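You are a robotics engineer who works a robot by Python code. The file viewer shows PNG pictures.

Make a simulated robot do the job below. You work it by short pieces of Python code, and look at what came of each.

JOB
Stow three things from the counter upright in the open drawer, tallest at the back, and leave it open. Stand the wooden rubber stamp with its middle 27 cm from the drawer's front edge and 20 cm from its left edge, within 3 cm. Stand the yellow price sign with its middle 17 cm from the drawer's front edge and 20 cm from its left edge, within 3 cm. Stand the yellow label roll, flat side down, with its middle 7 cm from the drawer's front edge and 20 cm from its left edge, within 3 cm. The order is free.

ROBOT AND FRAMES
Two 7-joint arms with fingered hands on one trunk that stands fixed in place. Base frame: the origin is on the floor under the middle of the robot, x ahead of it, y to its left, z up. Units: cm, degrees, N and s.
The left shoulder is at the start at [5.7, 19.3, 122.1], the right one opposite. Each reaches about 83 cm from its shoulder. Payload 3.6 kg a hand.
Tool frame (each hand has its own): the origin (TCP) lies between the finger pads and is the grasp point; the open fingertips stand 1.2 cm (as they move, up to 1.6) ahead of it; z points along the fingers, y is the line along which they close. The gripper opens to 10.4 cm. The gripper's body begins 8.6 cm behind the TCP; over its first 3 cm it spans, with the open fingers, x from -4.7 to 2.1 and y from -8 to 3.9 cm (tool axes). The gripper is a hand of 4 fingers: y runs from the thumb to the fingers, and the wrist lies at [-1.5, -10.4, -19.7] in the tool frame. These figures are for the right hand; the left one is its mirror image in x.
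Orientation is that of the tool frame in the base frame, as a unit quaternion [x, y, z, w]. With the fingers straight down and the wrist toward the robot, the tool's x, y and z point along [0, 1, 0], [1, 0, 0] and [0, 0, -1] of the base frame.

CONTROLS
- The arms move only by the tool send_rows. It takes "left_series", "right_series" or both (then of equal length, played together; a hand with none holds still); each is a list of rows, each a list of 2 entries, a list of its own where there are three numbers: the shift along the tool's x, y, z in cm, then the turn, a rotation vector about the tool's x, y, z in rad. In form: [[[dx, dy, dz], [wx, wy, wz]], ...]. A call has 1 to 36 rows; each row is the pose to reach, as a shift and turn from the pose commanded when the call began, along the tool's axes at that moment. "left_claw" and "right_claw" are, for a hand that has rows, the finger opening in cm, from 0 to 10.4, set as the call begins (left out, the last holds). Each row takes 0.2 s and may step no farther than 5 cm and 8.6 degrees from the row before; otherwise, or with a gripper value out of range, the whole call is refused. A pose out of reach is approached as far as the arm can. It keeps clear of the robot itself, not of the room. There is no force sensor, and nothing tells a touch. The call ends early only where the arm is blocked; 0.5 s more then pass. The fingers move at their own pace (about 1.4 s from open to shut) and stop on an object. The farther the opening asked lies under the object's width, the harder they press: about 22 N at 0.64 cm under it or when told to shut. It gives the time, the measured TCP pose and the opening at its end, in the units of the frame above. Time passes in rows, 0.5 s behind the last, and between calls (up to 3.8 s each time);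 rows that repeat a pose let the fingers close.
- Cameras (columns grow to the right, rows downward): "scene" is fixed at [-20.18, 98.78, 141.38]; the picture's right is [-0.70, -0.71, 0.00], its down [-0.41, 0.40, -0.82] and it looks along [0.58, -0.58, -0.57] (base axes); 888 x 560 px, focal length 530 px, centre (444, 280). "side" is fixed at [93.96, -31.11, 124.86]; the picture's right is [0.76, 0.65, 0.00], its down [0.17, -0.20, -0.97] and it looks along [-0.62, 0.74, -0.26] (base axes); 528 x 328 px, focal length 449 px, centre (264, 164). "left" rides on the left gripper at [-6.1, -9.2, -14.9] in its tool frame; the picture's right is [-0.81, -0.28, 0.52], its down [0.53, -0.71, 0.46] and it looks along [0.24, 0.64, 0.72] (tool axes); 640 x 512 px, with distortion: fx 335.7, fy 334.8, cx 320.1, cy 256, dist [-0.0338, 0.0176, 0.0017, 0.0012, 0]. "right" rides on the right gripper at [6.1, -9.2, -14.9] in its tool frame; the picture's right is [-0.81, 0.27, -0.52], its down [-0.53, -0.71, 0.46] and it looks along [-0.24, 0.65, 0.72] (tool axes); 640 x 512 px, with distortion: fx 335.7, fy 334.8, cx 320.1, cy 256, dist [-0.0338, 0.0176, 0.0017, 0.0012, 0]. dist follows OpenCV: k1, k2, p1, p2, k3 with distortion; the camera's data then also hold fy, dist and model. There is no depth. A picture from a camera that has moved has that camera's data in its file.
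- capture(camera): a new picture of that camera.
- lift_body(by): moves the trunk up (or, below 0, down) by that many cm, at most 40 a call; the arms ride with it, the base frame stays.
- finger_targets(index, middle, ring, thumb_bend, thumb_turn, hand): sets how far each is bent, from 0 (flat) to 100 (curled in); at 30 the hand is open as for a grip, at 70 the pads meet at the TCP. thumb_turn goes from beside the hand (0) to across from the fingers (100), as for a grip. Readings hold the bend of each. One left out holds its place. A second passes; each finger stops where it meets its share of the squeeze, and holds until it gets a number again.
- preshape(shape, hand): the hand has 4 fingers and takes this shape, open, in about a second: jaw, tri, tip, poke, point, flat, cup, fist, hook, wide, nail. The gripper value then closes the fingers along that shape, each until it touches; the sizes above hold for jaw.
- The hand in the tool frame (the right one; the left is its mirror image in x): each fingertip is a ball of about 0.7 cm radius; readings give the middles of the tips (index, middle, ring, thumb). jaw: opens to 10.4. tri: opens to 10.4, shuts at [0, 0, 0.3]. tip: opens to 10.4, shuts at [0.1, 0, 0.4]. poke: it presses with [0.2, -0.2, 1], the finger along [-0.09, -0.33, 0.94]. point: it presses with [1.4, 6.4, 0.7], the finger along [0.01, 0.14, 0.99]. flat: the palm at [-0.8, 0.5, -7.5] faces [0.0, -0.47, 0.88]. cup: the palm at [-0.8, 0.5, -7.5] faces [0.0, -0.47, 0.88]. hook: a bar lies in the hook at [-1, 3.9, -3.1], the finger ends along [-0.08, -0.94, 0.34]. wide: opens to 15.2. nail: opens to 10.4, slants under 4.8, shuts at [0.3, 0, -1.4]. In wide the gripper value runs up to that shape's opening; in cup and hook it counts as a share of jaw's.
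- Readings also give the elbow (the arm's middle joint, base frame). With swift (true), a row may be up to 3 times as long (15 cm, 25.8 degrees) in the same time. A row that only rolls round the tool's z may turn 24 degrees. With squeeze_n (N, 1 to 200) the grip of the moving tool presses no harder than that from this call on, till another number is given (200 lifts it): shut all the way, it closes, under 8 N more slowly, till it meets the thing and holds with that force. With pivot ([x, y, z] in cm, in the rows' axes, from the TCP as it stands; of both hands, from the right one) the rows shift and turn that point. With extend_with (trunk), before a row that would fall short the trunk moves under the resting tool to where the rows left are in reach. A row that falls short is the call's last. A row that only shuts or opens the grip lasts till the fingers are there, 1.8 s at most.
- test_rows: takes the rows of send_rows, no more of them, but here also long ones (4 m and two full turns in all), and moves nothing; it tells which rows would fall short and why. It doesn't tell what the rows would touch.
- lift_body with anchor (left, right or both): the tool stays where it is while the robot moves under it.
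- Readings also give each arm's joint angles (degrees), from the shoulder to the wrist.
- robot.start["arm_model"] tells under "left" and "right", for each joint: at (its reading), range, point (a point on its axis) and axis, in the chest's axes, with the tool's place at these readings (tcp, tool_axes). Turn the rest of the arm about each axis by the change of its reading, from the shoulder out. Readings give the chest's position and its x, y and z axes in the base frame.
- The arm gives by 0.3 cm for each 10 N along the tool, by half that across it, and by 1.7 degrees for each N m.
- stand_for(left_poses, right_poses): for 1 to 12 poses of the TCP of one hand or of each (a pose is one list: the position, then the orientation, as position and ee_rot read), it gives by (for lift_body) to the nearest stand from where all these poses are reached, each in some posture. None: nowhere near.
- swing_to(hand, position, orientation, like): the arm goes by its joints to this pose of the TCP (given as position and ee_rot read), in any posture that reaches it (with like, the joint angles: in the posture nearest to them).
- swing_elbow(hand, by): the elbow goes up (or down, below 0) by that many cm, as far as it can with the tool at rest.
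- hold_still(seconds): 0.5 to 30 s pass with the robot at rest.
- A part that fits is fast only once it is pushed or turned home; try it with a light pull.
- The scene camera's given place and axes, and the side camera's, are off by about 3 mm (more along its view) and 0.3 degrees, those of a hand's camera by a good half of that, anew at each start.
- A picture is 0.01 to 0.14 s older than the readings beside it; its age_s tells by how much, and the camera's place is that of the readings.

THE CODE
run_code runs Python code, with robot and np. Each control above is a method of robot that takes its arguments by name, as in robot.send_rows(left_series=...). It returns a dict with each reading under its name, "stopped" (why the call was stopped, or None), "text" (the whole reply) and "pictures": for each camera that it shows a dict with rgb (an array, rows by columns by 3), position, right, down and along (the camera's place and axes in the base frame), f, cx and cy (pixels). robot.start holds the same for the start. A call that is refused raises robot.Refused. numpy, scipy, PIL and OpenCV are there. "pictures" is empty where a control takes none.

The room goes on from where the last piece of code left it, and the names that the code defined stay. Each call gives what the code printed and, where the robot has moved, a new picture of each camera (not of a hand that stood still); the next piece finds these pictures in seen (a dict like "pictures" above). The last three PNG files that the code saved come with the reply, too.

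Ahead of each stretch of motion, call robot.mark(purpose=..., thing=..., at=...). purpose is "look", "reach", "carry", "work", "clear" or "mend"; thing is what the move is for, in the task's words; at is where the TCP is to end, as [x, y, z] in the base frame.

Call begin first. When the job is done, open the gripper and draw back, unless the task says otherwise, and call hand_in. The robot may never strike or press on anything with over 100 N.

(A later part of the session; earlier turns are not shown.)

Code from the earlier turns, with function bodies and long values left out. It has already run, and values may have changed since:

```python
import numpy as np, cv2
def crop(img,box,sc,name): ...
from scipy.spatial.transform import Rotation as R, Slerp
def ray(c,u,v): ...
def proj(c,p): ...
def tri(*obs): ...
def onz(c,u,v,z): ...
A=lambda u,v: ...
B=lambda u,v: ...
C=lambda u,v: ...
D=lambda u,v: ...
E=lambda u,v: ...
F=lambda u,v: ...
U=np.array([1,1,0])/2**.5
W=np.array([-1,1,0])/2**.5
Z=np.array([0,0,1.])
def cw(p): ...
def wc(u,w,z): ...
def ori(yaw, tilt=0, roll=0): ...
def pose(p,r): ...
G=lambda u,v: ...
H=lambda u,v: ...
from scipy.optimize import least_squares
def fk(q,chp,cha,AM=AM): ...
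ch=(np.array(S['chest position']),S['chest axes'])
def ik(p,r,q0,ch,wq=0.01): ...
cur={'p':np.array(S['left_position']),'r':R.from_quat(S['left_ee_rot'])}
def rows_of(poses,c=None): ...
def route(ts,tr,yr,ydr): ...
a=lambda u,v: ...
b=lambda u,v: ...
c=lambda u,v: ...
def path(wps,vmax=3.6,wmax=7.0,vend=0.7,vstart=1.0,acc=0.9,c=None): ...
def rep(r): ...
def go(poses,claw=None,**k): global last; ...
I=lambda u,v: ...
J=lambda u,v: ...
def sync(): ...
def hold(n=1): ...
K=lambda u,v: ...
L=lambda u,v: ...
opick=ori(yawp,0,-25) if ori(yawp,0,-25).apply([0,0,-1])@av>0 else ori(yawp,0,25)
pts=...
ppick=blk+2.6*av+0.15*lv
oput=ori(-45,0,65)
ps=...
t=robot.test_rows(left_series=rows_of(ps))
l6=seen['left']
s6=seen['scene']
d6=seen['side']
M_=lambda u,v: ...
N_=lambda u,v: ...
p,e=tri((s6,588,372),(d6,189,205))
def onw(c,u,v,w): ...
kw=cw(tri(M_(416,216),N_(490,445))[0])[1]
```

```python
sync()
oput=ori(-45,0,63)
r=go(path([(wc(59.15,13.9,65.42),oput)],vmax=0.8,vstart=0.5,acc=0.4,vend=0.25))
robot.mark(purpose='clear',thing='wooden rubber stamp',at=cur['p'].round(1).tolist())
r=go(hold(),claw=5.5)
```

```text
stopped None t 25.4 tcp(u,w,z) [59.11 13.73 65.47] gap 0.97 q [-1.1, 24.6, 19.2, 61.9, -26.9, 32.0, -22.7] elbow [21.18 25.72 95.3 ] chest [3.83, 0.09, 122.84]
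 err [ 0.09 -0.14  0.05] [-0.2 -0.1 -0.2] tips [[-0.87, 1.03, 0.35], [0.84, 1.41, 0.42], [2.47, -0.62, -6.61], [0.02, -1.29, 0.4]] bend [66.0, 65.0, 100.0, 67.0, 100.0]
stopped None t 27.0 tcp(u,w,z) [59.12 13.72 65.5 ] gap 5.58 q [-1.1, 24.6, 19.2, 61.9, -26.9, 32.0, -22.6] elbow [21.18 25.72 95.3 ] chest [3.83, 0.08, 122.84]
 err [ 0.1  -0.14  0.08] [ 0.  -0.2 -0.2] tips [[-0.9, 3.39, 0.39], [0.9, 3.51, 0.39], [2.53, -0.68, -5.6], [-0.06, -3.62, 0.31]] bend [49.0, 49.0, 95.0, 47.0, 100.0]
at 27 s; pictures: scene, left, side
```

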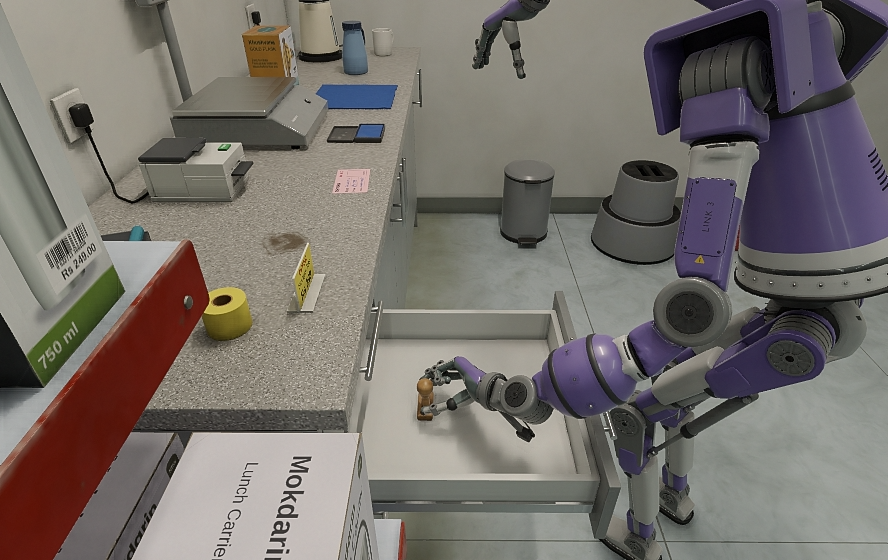

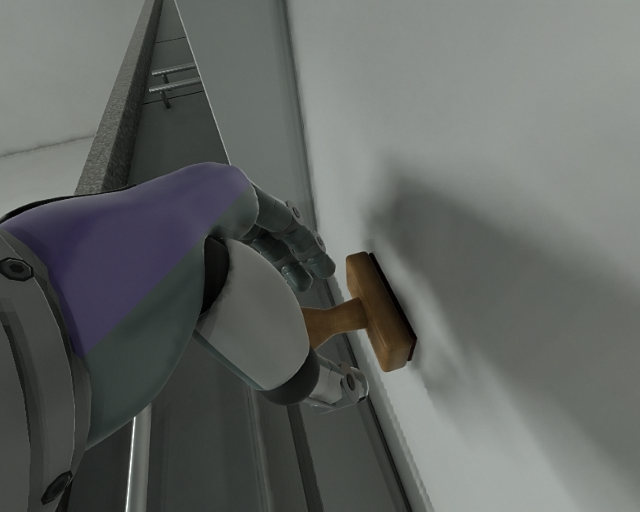

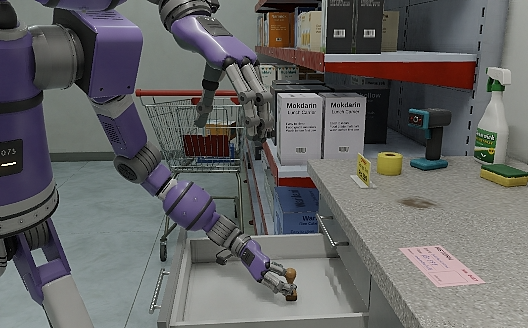

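```python
sync()
ps=path([(wc(56,13.7,68.3),oput),(wc(54.5,13.8,75),ori(-38,0,55)),(wc(54.5,14.2,87),ori(-2,0,27)),(wc(58.5,15,98),ori(27,0,7)),(wc(68,15.7,103.5),ori(42,0,0)),(wc(77.75,15.9,101.8),ori(45))],vmax=3.8,wmax=7.5,vstart=0.8,acc=0.7)
print(len(ps));t=robot.test_rows(left_series=rows_of(ps));print(t['text'])
if t['text'].startswith('every'):
    robot.mark(purpose='reach',thing='yellow price sign',at=wc(77.8,15.9,95.6).round(1).tolist())
    r=go(ps)
```

```text
27
every row is in reach
left fingertips at the last pose, as now bent (base frame): [[46.6, 67.9, 101.4], [45.4, 69.3, 101.4], [41.3, 67.4, 107.4], [41.0, 63.6, 101.4]]
stopped None t 32.8 tcp(u,w,z) [ 77.53  16.   101.8 ] gap 5.66 q [-29.0, 87.7, 52.8, 78.8, 66.9, -59.3, 37.8] elbow [ 41.18  30.21 121.11] chest [3.79, 0.07, 122.91]
 err [-0.22 -0.08  0.  ] [-0.1 -0.2  0.2] tips [[-0.9, 3.39, 0.39], [0.9, 3.51, 0.39], [2.52, -0.67, -5.53], [-0.06, -3.62, 0.31]] bend [49.0, 49.0, 95.0, 46.0, 100.0]
at 33 s; pictures: scene, left, side
```

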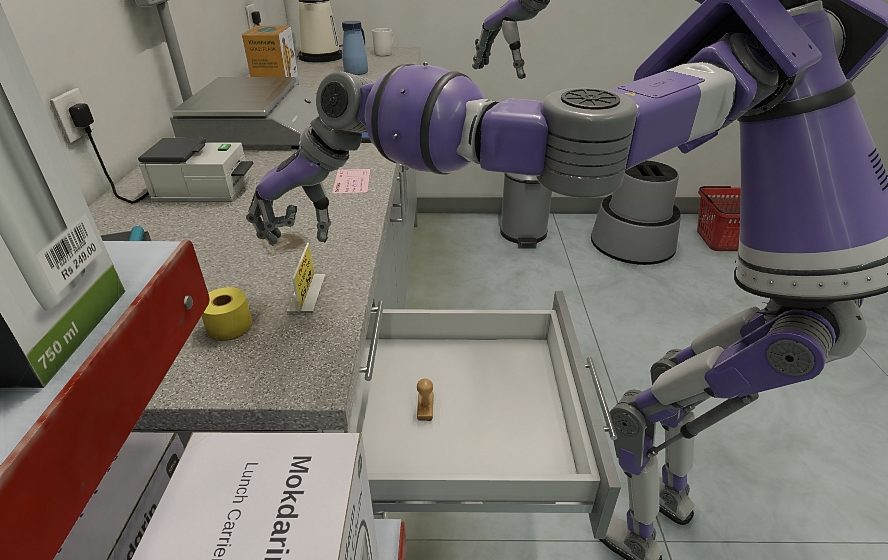

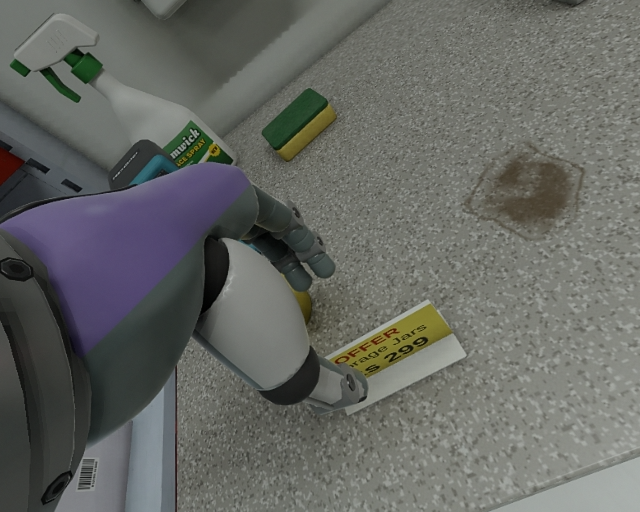

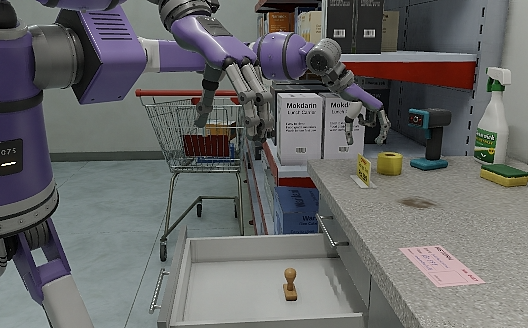

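```python
l7=seen['left'];s7=seen['scene'];d7=seen['side']
crop(l7['rgb'],(310,280,480,430),6,'a.png')
p,e=tri((s7,425.3,386),(d7,290.3,273.8));print('knob',cw(p),e)
for u,v,z in [(428.5,300.5,97.55),(467,356,91.5),(348,415,91.5),(332,355,97.55)]: print(cw(onz(l7,u,v,z)),cw(onz(l7,u-4,v+3,z)))
```

```text
knob [59.65 13.58 68.03] [0.08, 0.08]
[77.74 10.92 97.55] [77.7  11.21 97.55]
[75.65 10.94 91.5 ] [75.59 11.29 91.5 ]
[75.71 20.88 91.5 ] [75.65 21.27 91.5 ]
[77.73 18.02 97.55] [77.68 18.36 97.55]
at 33 s; pictures: a.png
```

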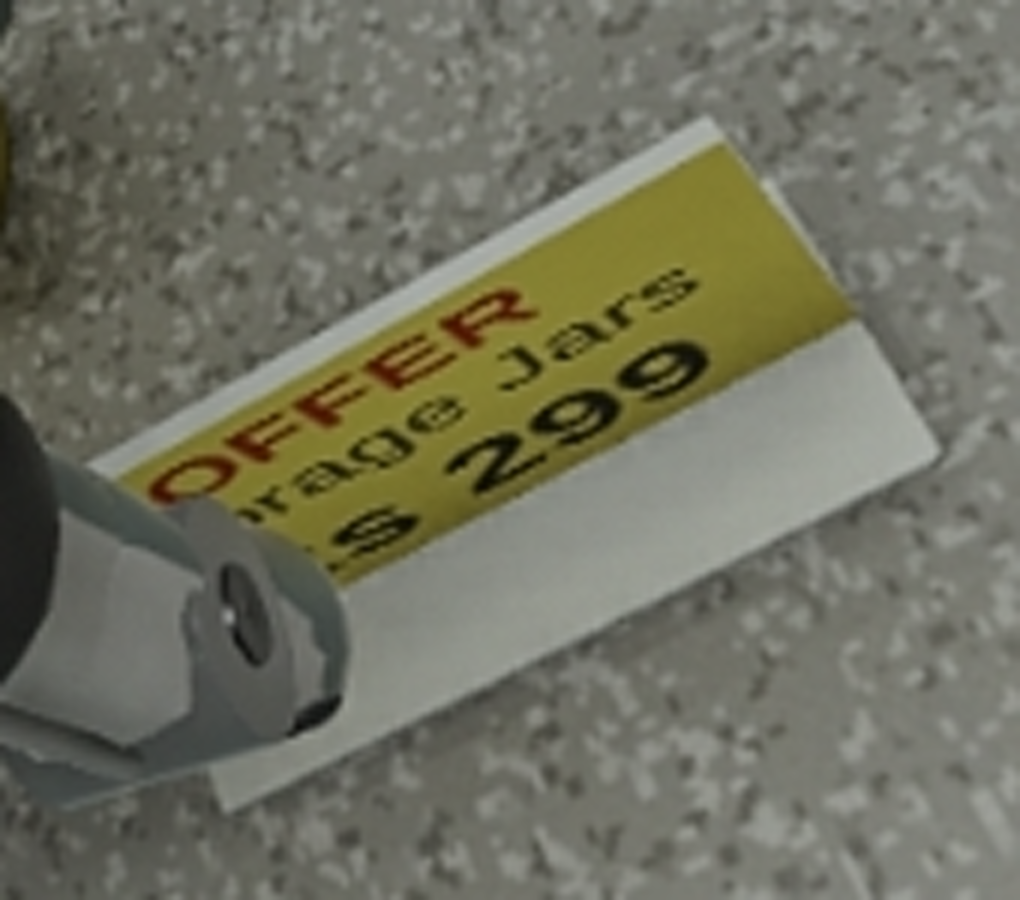

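```python
sync()
o0=ori(45)
r=go(path([(wc(77.7,16.0,99),o0),(wc(77.7,16.0,95.6),o0)],vmax=2,vend=0.5),claw=3.5)
r=go(hold(),claw=0,squeeze_n=12)
```

```text
stopped None t 34.3 tcp(u,w,z) [77.76 15.92 95.77] gap 3.51 q [-34.2, 90.0, 44.5, 76.9, 67.4, -47.6, 43.7] elbow [ 41.86  29.71 121.25] chest [3.8, 0.09, 122.91]
 err [ 0.1  -0.02  0.17] [-0.2  0.4  0.2] tips [[-0.94, 2.47, 0.41], [0.98, 2.47, 0.44], [2.52, -0.67, -5.53], [-0.08, -2.52, 0.24]] bend [57.0, 56.0, 95.0, 56.0, 100.0]
stopped None t 36.4 tcp(u,w,z) [77.75 15.94 95.78] gap 0.02 q [-34.2, 89.9, 44.5, 77.0, 67.3, -47.6, 43.7] elbow [ 41.69  29.57 121.4 ] chest [3.8, 0.08, 122.91]
 err [ 0.08 -0.01  0.18] [-0.2  0.4  0.2] tips [[-0.99, 0.34, 0.43], [0.84, 0.44, 0.26], [2.44, -0.75, -5.95], [-0.06, -0.96, 0.2]] bend [70.0, 71.0, 98.0, 68.0, 100.0]
at 36 s; pictures: scene, left, side
```

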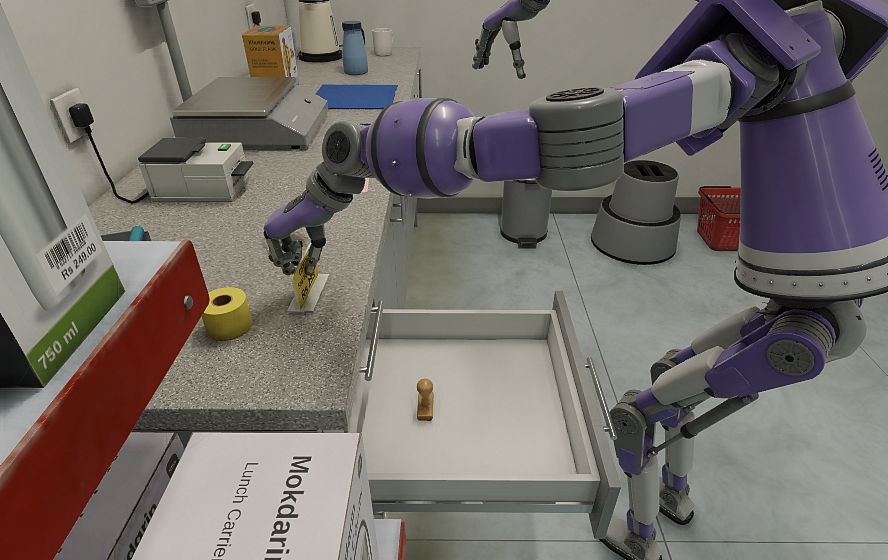

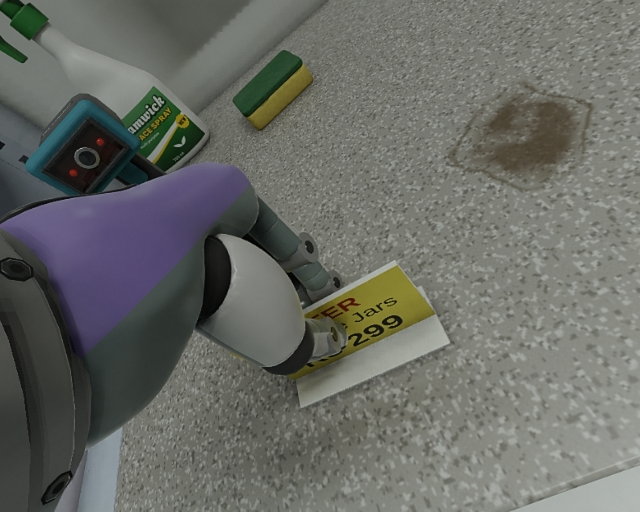

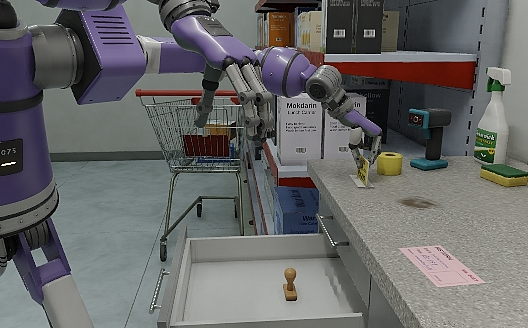

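```python
l8=seen['left']
crop(l8['rgb'],(250,220,470,420),5,'a.png')
crop(seen['side']['rgb'],(325,120,405,200),11,'b.png')
crop(seen['scene']['rgb'],(250,210,350,325),8,'c.png')
ps=path([(wc(77.4,16,98.3),o0),(wc(72,15.7,100.3),o0),(wc(62,14.7,99.5),o0),(wc(54,13.9,93),o0),(wc(50.2,13.7,80),o0),(wc(49.5,13.7,68.2),o0)],vmax=3.0,acc=0.6,vstart=0.7,vend=0.5)
print(len(ps));print(np.array([cw(p) for p,r in ps]))
print(robot.test_rows(left_series=rows_of(ps))['text'])
```

```text
25
[[ 77.69  16.    96.23]
 [ 77.58  16.    97.43]
 [ 76.83  15.98  98.95]
 [ 74.68  15.87  99.87]
 [ 71.87  15.69 100.3 ]
 [ 68.95  15.44 100.22]
 [ 66.05  15.14 100.  ]
 [ 63.15  14.82  99.67]
 [ 60.33  14.53  98.97]
 [ 57.87  14.27  97.42]
 [ 55.75  14.05  95.4 ]
 [ 54.03  13.9   93.05]
 [ 52.77  13.83  90.4 ]
 [ 51.78  13.77  87.65]
 [ 51.01  13.73  84.82]
 [ 50.45  13.71  81.96]
 [ 50.13  13.7   79.3 ]
 [ 49.92  13.7   76.92]
 [ 49.75  13.7   74.82]
 [ 49.64  13.7   73.  ]
 [ 49.57  13.7   71.47]
 [ 49.53  13.7   70.22]
 [ 49.51  13.7   69.26]
 [ 49.5   13.7   68.59]
 [ 49.5   13.7   68.2 ]]
every row is in reach
left fingertips at the last pose, as now bent (base frame): [[26.3, 44.4, 67.7], [25.0, 45.8, 67.8], [23.1, 46.1, 74.1], [24.7, 44.2, 67.9]]
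at 36 s; pictures: scene, side, a.png, b.png, c.png
```

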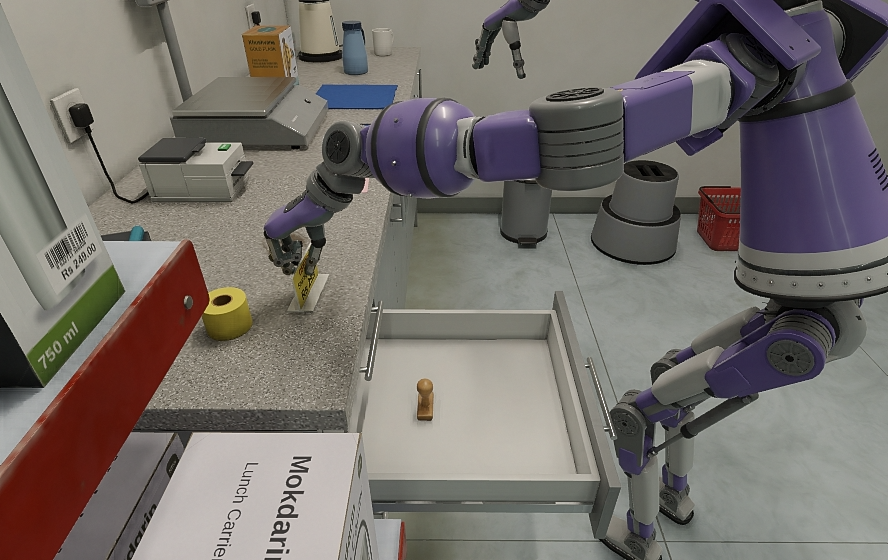

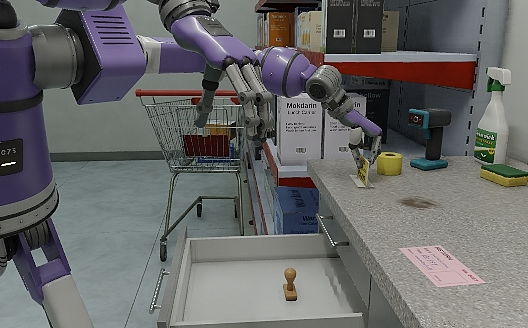

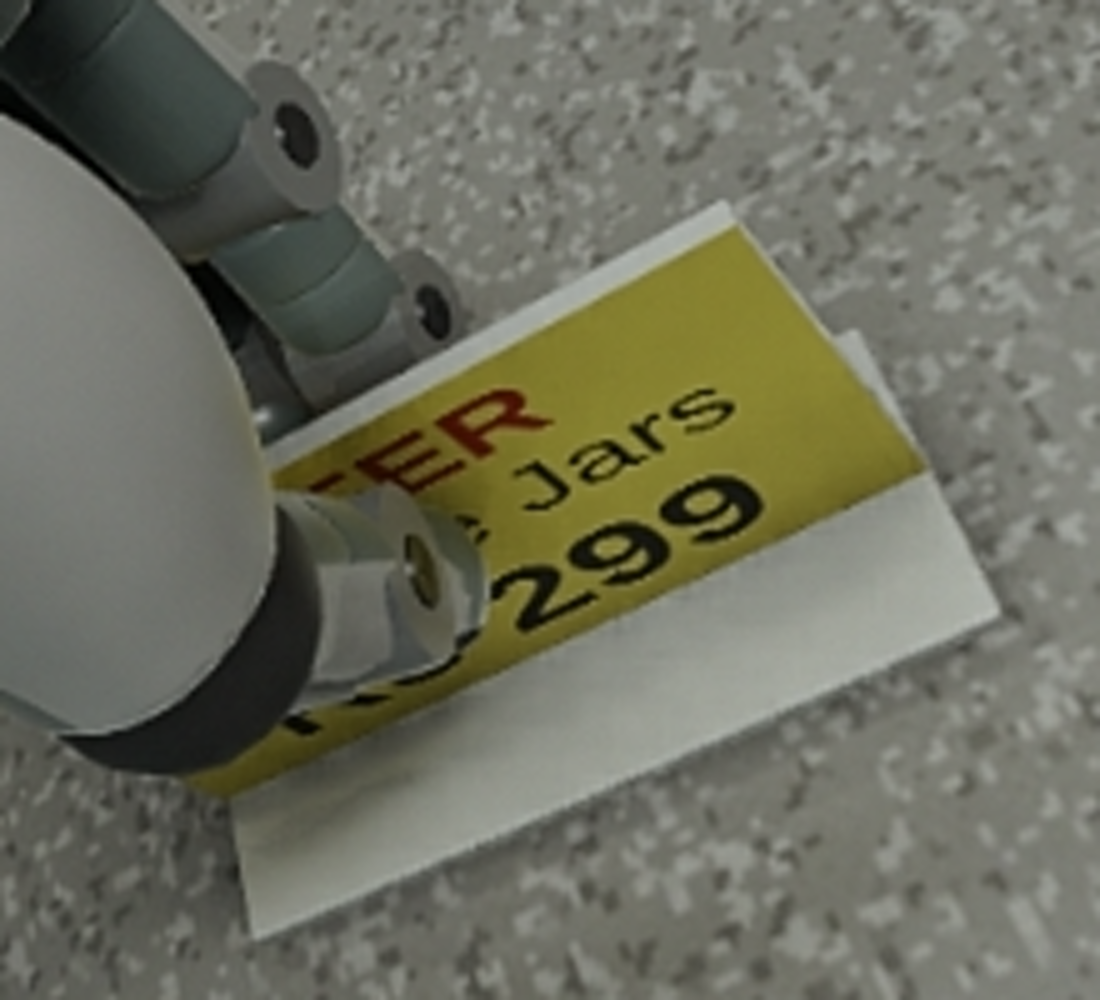

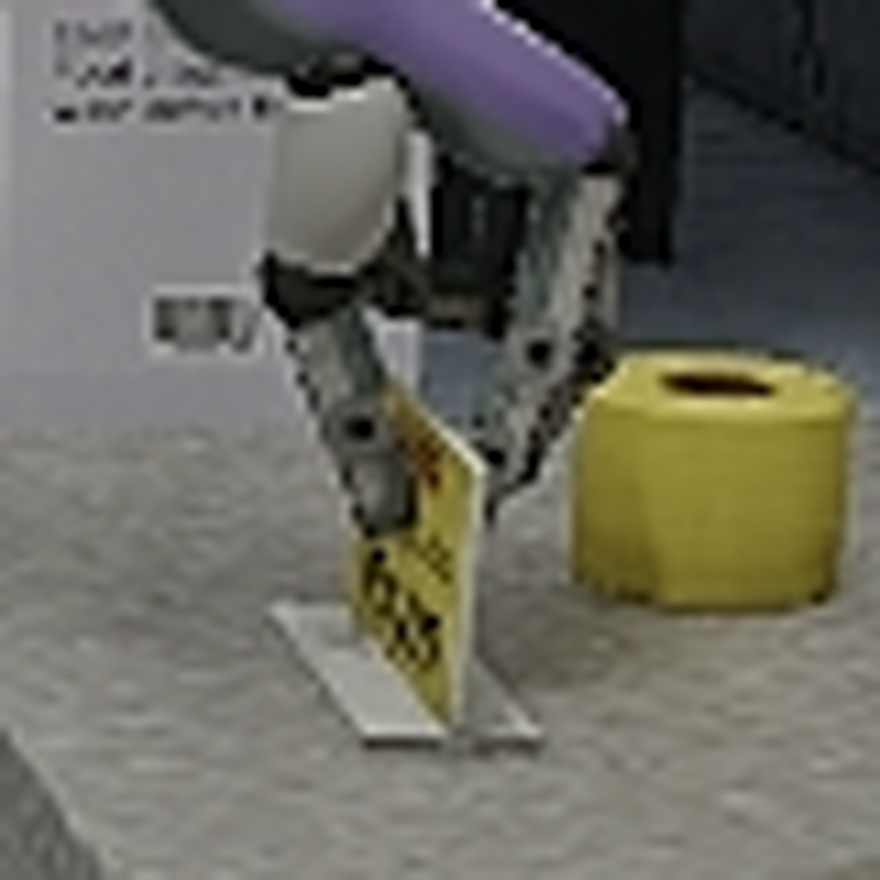

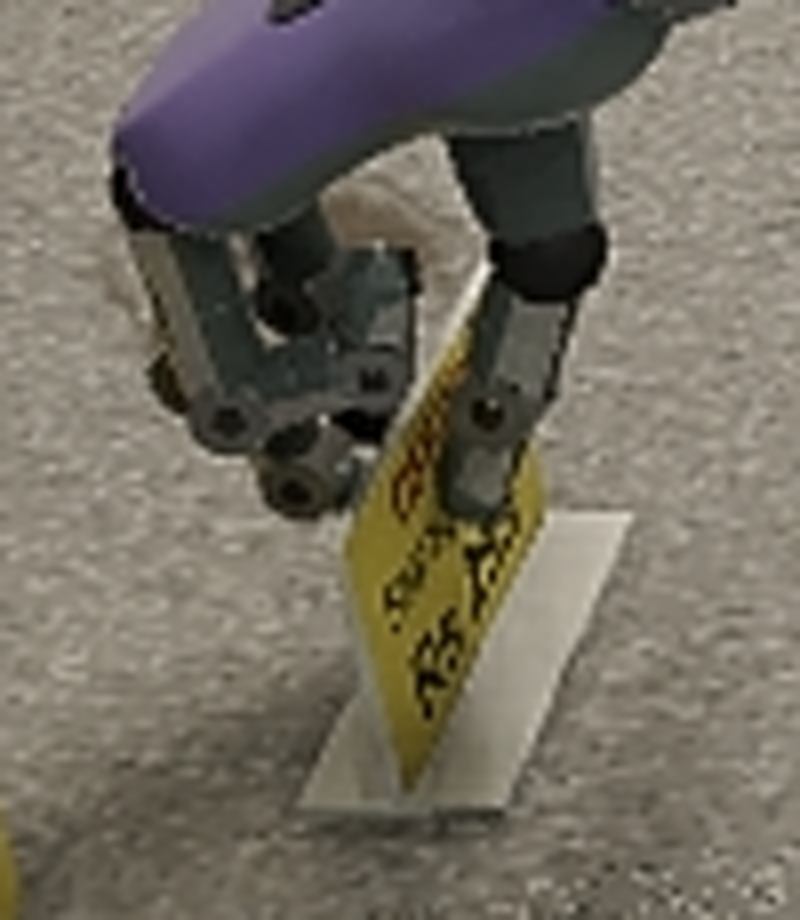

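```python
sync();zpick=cur['p'][2]
robot.mark(purpose='carry',thing='yellow price sign',at=wc(49.6,13.7,zpick-29.3).round(1).tolist())
r=go(path([(wc(77.5,15.9,97.6),o0),(wc(75,15.8,99.3),o0)],vmax=1.5,acc=0.6,vstart=0.7,vend=0.6))
```

```text
stopped None t 38.1 tcp(u,w,z) [75.   15.79 99.12] gap 0.02 q [-28.3, 82.6, 51.0, 86.5, 61.6, -60.1, 42.8] elbow [ 39.62  31.95 119.62] chest [3.81, 0.08, 122.91]
 err [ 0.01 -0.01 -0.18] [ 0.3 -0.2 -0.3] tips [[-0.86, 0.22, 0.36], [0.94, 0.45, 0.39], [2.5, -0.52, -6.53], [-0.01, -0.98, 0.35]] bend [70.0, 71.0, 100.0, 68.0, 100.0]
at 38 s; pictures: scene, left, side
```

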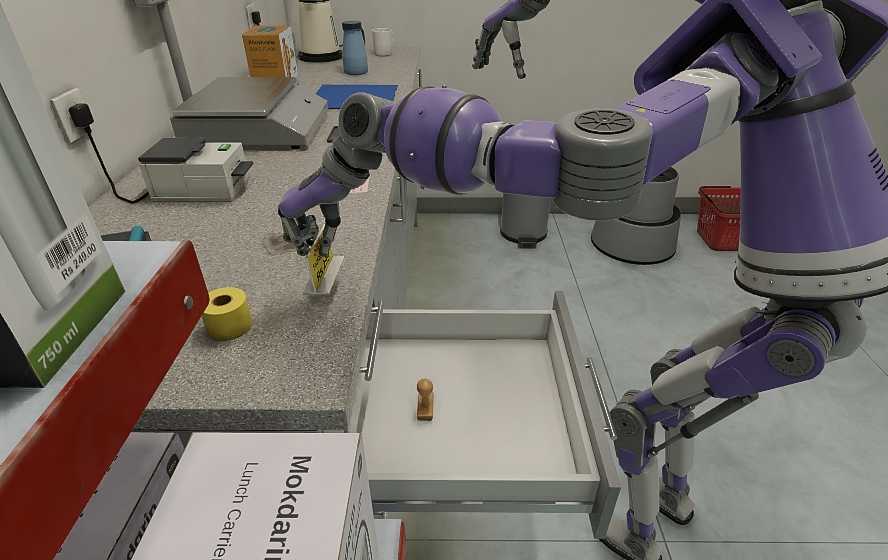

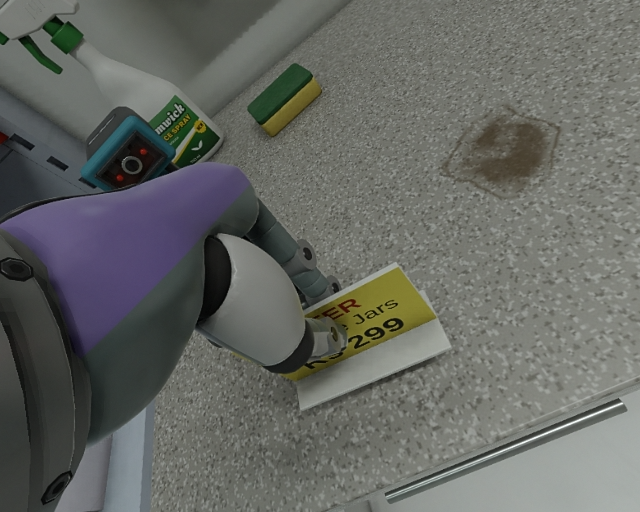

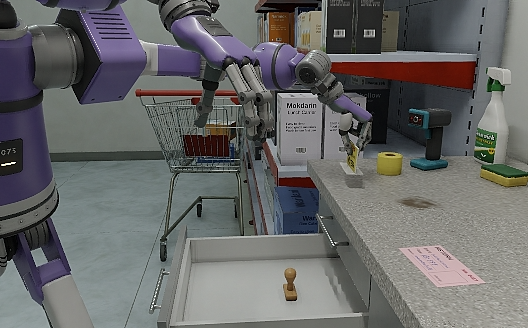

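```python
l9=seen['left']
crop(l9['rgb'],(250,220,470,420),5,'a.png')
crop(seen['side']['rgb'],(315,105,395,190),11,'b.png')
```

```text
at 38 s; pictures: a.png, b.png
```

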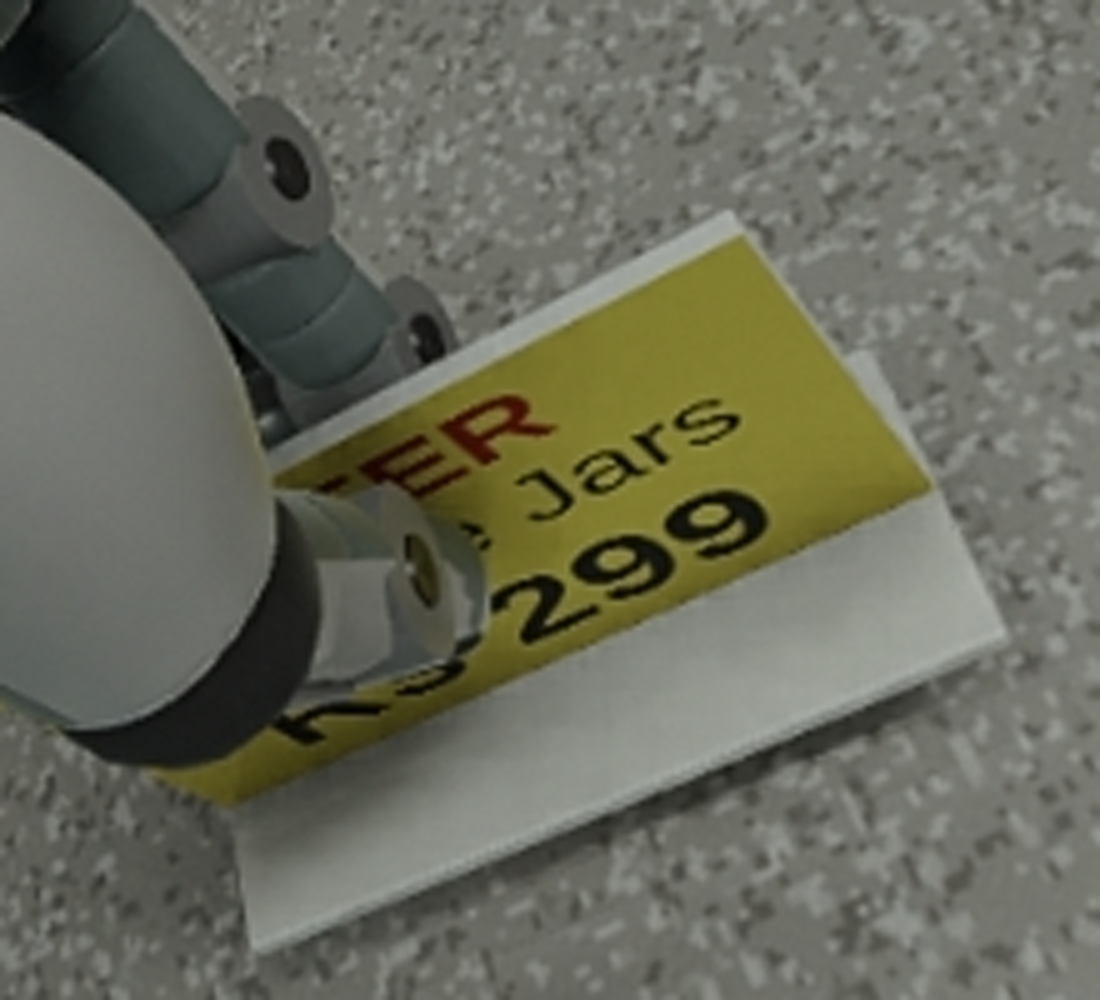

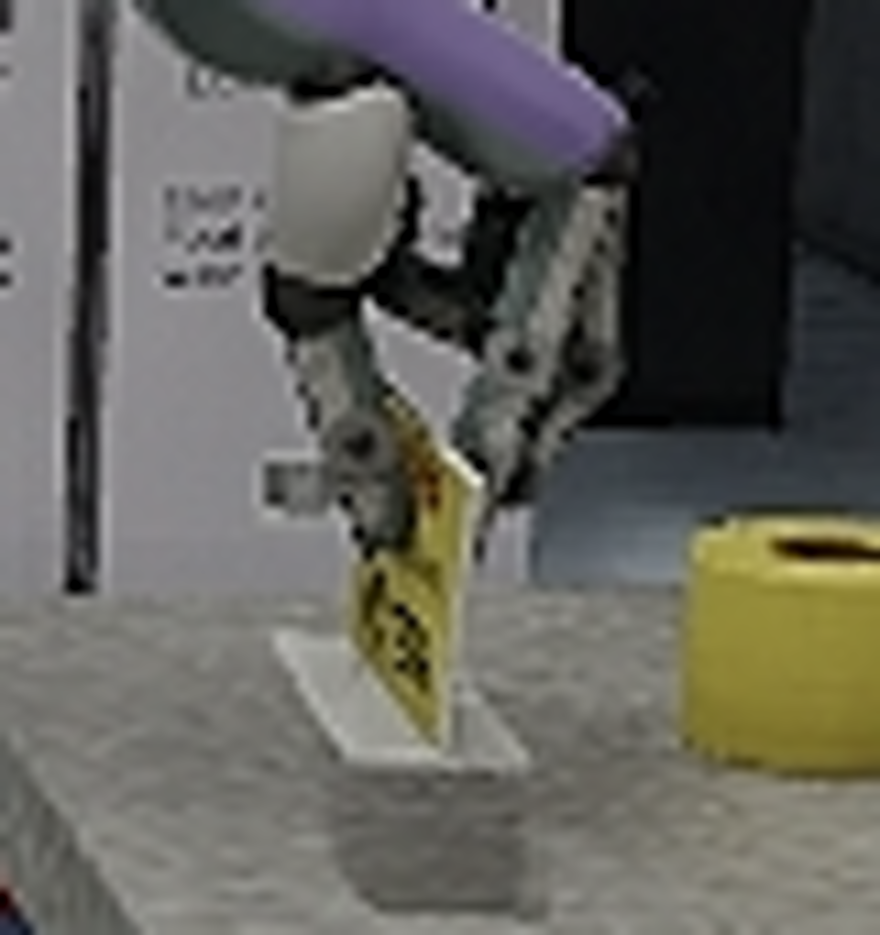

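```python
r=robot.capture(camera='left');print(r['time_s'],r['left_fingertips'],r['left_bend'])
l10=r['pictures']['left']
a_=cv2.cvtColor(l9['rgb'],cv2.COLOR_RGB2GRAY);b_=cv2.cvtColor(l10['rgb'],cv2.COLOR_RGB2GRAY)
pts=np.array([[395,263],[451,347],[301,409],[395,325],[308,254],[334,334]],np.float32).reshape(-1,1,2)
print((cv2.calcOpticalFlowPyrLK(a_,b_,pts,None,winSize=(15,15))[0]-pts).reshape(-1,2).round(2))
```

```text
Traceback (most recent call last):
  File "code32", line 2, in <module>
    r=robot.capture(camera='left');print(r['time_s'],r['left_fingertips'],r['left_bend'])
                                         ~^^^^^^^^^^
KeyError: 'time_s'
at 38 s; pictures: none, as the robot has not moved
```

```python
print(r.keys(),r.get('text'))
l10=r['pictures']['left']
a_=cv2.cvtColor(l9['rgb'],cv2.COLOR_RGB2GRAY);b_=cv2.cvtColor(l10['rgb'],cv2.COLOR_RGB2GRAY)
pts=np.array([[395,263],[451,347],[301,409],[395,325],[308,254],[334,334]],np.float32).reshape(-1,1,2)
print((cv2.calcOpticalFlowPyrLK(a_,b_,pts,None,winSize=(15,15))[0]-pts).reshape(-1,2).round(2))
```

```text
dict_keys(['stopped', 'text', 'taken', 'pictures']) taken
[[ 0.07 -0.02]
 [ 0.17  0.11]
 [-0.06  0.13]
 [-0.    0.  ]
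 [-0.04 -0.02]
 [-0.   -0.06]]
at 38 s; pictures: none, as the robot has not moved
```

```python
sync();o3=ori(45,3)
ps=path([(wc(69,15.4,99.8),ori(45,1)),(wc(61,14.6,98.5),ori(45,2)),(wc(54,13.9,92.5),o3),(wc(50.4,13.7,80),o3),(wc(49.8,13.7,68.2),o3)],vmax=3.2,acc=0.7,vstart=0.7,vend=0.5)
print(len(ps))
r=go(ps)
```

```text
21
stopped None t 42.5 tcp(u,w,z) [49.82 13.83 68.15] gap 0.02 q [-18.7, 35.2, 8.2, 105.7, -7.6, -44.7, 73.0] elbow [ 20.3   33.04 100.89] chest [3.81, 0.08, 122.89]
 err [-0.08  0.11 -0.05] [0.1 0.1 0.2] tips [[-0.84, 0.08, 0.37], [0.94, 0.45, 0.39], [2.51, -0.39, -6.49], [0.09, -0.91, 0.26]] bend [70.0, 71.0, 100.0, 68.0, 100.0]
at 43 s; pictures: scene, left, side
```

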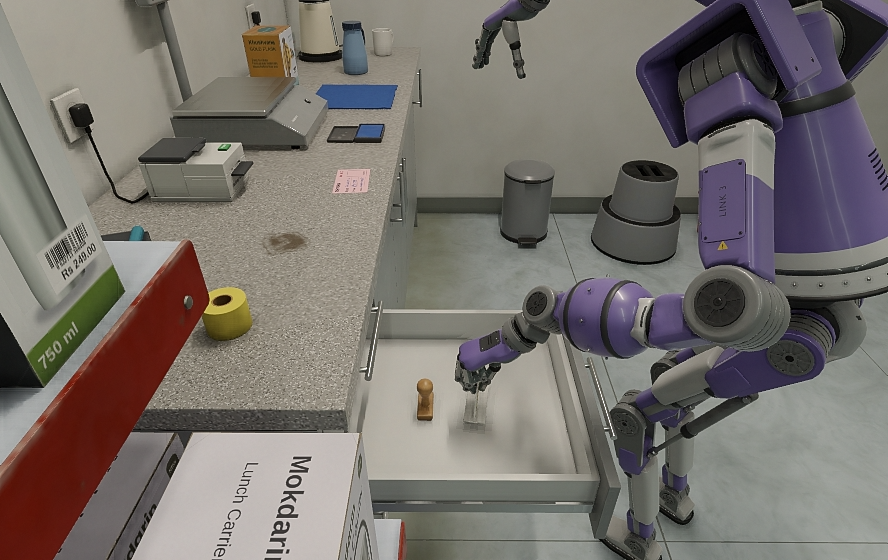

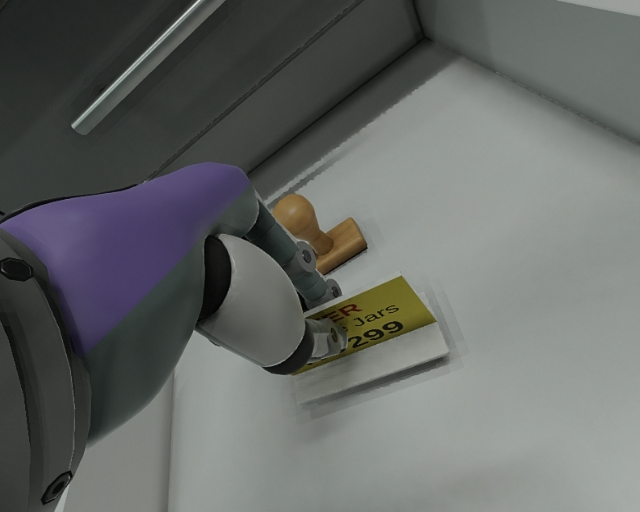

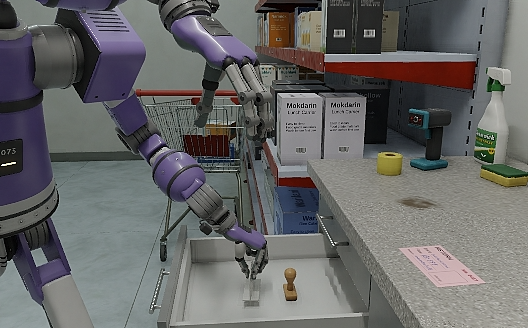

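```python
l11=seen['left'];s11=seen['scene'];d11=seen['side']
crop(l11['rgb'],(250,220,470,420),5,'a.png')
crop(d11['rgb'],(225,235,305,315),12,'b.png')
crop(s11['rgb'],(435,360,515,440),12,'c.png')
```

```text
at 43 s; pictures: a.png, b.png, c.png
```

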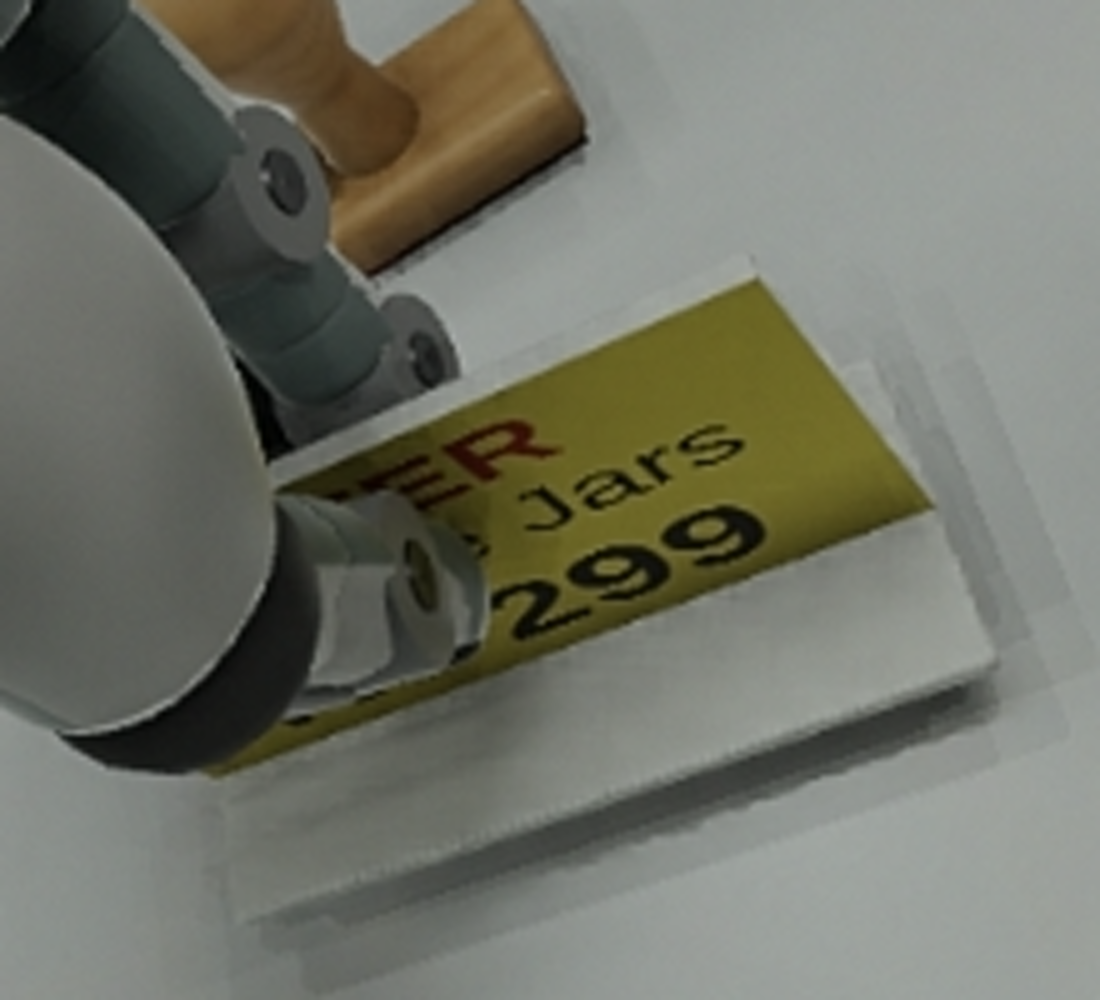

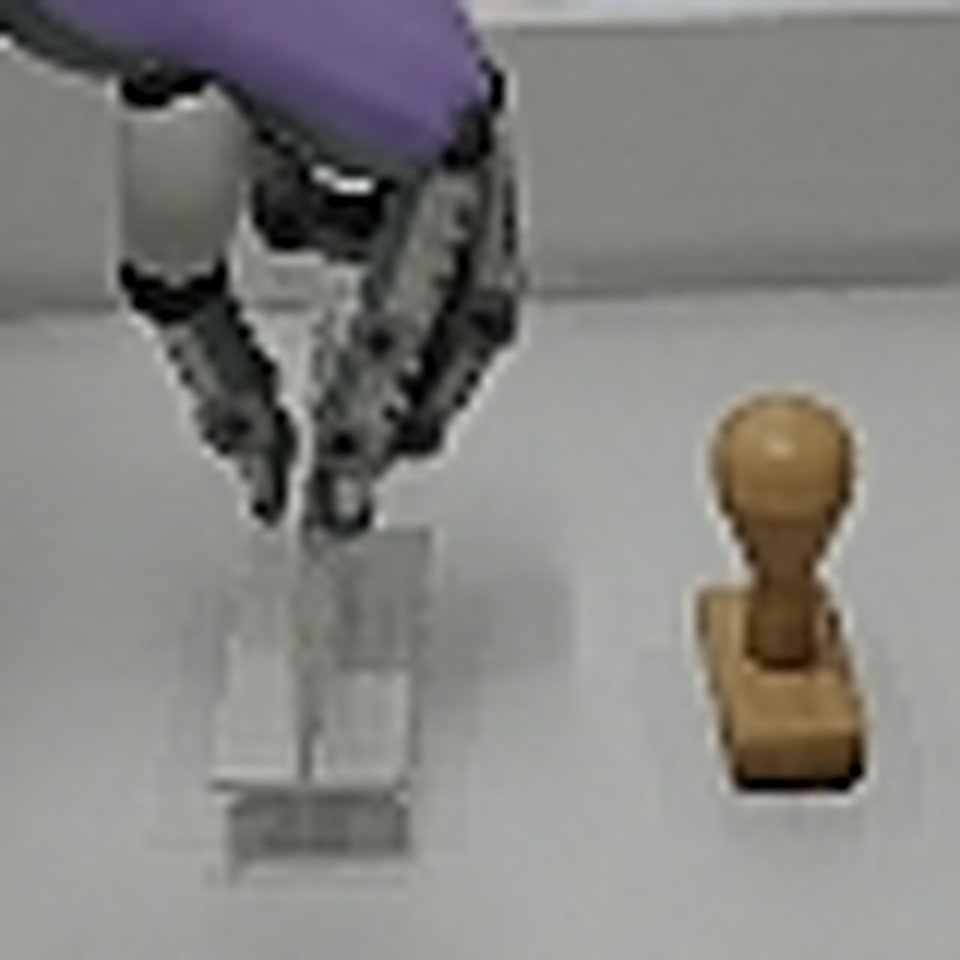

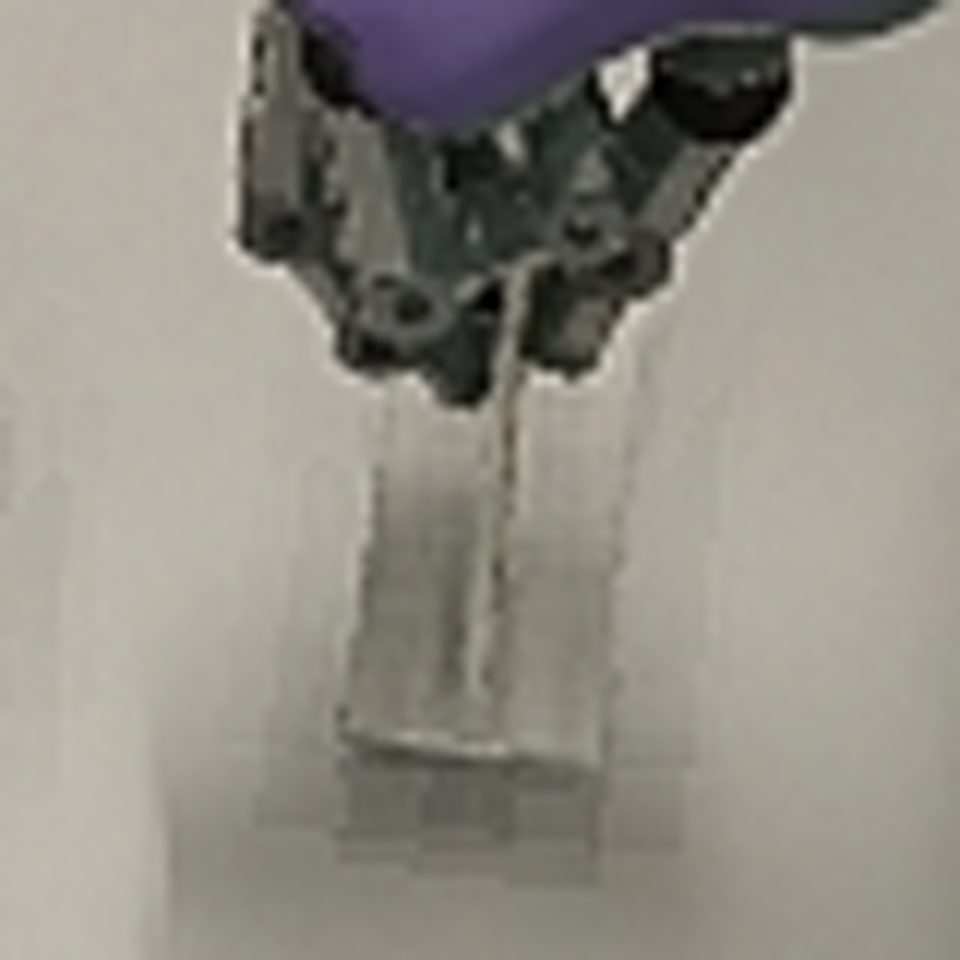

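```python
# model in (u,w,z), origin under the middle of the base
mp=np.array([[-2,-5,.3],[-2,5,.3],[-.2,-5,6.35],[.2,-5,6.35],[-.2,-5,.3],[2,-5,.3]])
def fit(c,px,x0):
    px=np.array(px)/5+[250,220]
    def f(x):
        q=R.from_rotvec(x[3:]).apply(mp)+x[:3];return (proj(c,[wc(*k) for k in q])-px).ravel()
    s=least_squares(f,x0);q=R.from_rotvec(s.x[3:]).apply([[a,b,0] for a in(-2,2) for b in(-5,5)])+s.x[:3]
    print(s.x[:3].round(2),np.degrees(s.x[3:]).round(1),np.abs(s.fun).max().round(1),q[:,2].round(2));return s.x
fit(l8,[(1000,610),(255,938),(740,226),(725,199),(927,470),(858,330)],[77.7,16,91.2,0,0,0])
fit(l9,[(1005,630),(253,948),(745,236),(730,209),(932,488),(868,350)],[75,16,94.5,0,0,0])
fit(l11,[(995,660),(240,922),(757,278),(745,252),(935,508),(870,363)],[49.7,14,63.6,0,0,0])
```

```text
[77.21 15.89 91.29] [ 0.5  2.6 -3.8] 0.8 [91.35 91.42 91.16 91.23]
[74.35 15.84 94.57] [ 0.3  4.7 -3.8] 1.0 [94.72 94.75 94.39 94.42]
[49.59 13.96 63.57] [ 1.1 -0.9 -7.5] 1.3 [63.44 63.64 63.49 63.7 ]
at 43 s; pictures: none, as the robot has not moved
```

```python
sync()
op=ori(51,2.5)
r=go(path([(wc(49.85,13.65,67.2),ori(50,2.5)),(wc(49.85,13.6,66.47),op)],vmax=0.8,wmax=3,vstart=0.5,acc=0.4,vend=0.25))
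robot.mark(purpose='clear',thing='yellow price sign',at=cur['p'].round(1).tolist())
r=go(hold(),claw=4.5)
```

```text
stopped None t 43.9 tcp(u,w,z) [49.89 13.64 66.39] gap 0.02 q [-14.4, 30.6, 7.6, 102.4, -10.9, -47.5, 74.8] elbow [19.25 30.99 99.21] chest [3.81, 0.08, 122.89]
 err [-0.    0.05 -0.08] [-0.6 -0.1  0.2] tips [[-0.86, 0.11, 0.33], [1.02, 0.4, 0.27], [2.51, -0.39, -6.49], [0.09, -0.91, 0.26]] bend [70.0, 71.0, 100.0, 68.0, 100.0]
stopped None t 45.5 tcp(u,w,z) [49.87 13.65 66.39] gap 4.46 q [-14.4, 30.6, 7.6, 102.4, -10.8, -47.5, 74.8] elbow [19.25 30.99 99.21] chest [3.81, 0.08, 122.89]
 err [-0.02  0.05 -0.08] [-0.6 -0.1  0.2] tips [[-0.74, 3.04, 0.36], [0.95, 2.94, 0.41], [2.53, -0.69, -5.61], [-0.02, -3.07, 0.24]] bend [53.0, 53.0, 95.0, 54.0, 100.0]
at 46 s; pictures: scene, left, side
```

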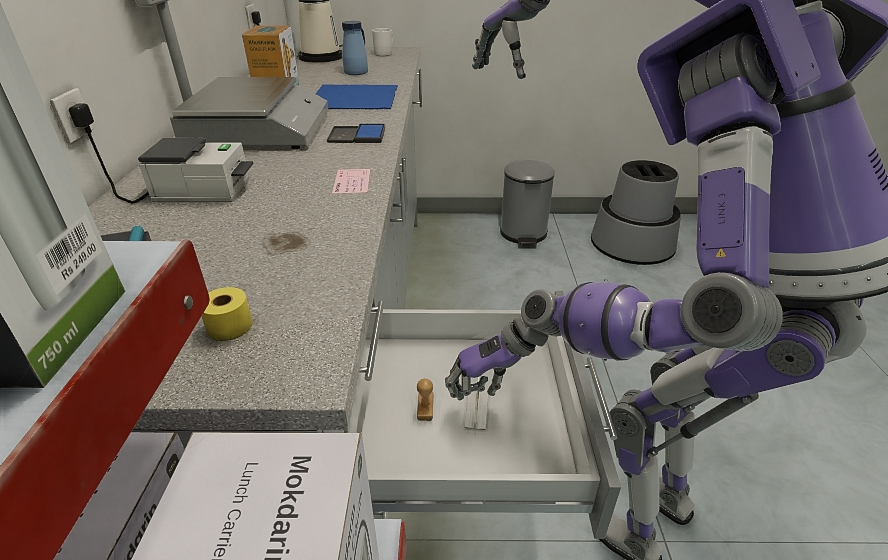

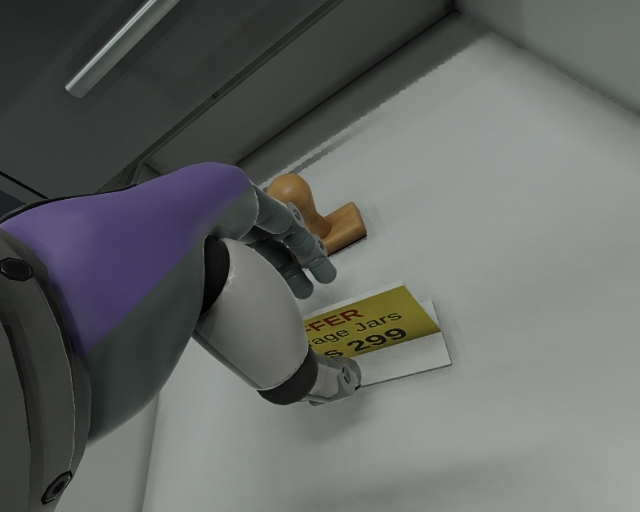

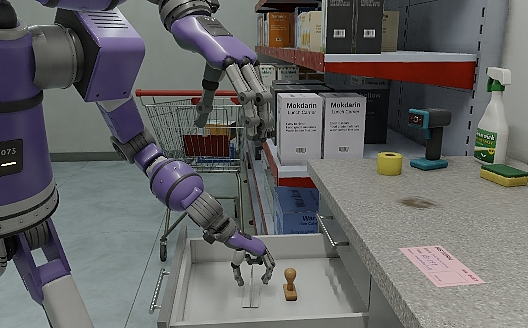

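```python
sync()
rc=wc(87.25,24.15,93.7)
def toroll(tl,yw=55):
    o=ori(yw,tl);g=rc-0.55*o.apply([1,0,0]);fw=np.array([np.cos(np.radians(yw)),np.sin(np.radians(yw)),0])
    return o,g,g+7*Z-1.8*fw
for tl in (4,6,8,10):
    o,g,h=toroll(tl)
    seq=[(wc(49.9,13.65,72),op),(wc(52,15,86),ori(52,4)),(wc(59,17.5,97),ori(53,5)),(wc(72,21,102),ori(54,tl)),(h,o),(g,o),(g+4*Z-1.5*U,o),(wc(62,20,98),ori(40,tl)),(wc(48,16,86),ori(10,tl)),(wc(40.5,13.6,74),ori(-17,tl)),(wc(39.8,13.3,64.4),ori(-20,tl)),(wc(41,14,74),ori(-20,tl)),(wc(47,18,88),ori(-5,tl))]
    print(tl,cw(g),cw(h),robot.test_rows(left_series=rows_of(seq))['text'].split('\n')[0])
    q,e=ik(g,o,np.array([0,90,30,50,60,-40,40.]),ch);print(q.round(),round(e,2))
```

```text
4 [87.35 23.61 93.7 ] [ 85.57  23.3  100.7 ] every row is in reach
[-64. 113.  39.  29. 124. -30.  15.] 0.43
6 [87.35 23.61 93.7 ] [ 85.57  23.3  100.7 ] every row is in reach
[-64. 110.  45.  33. 113. -28.  21.] 0.23
8 [87.35 23.61 93.7 ] [ 85.57  23.3  100.7 ] every row is in reach
[-62. 109.  44.  37. 105. -25.  29.] 0.16
10 [87.35 23.61 93.7 ] [ 85.57  23.3  100.7 ] every row is in reach
[-58. 108.  38.  41.  99. -22.  36.] 0.13
at 46 s; pictures: scene, side
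```

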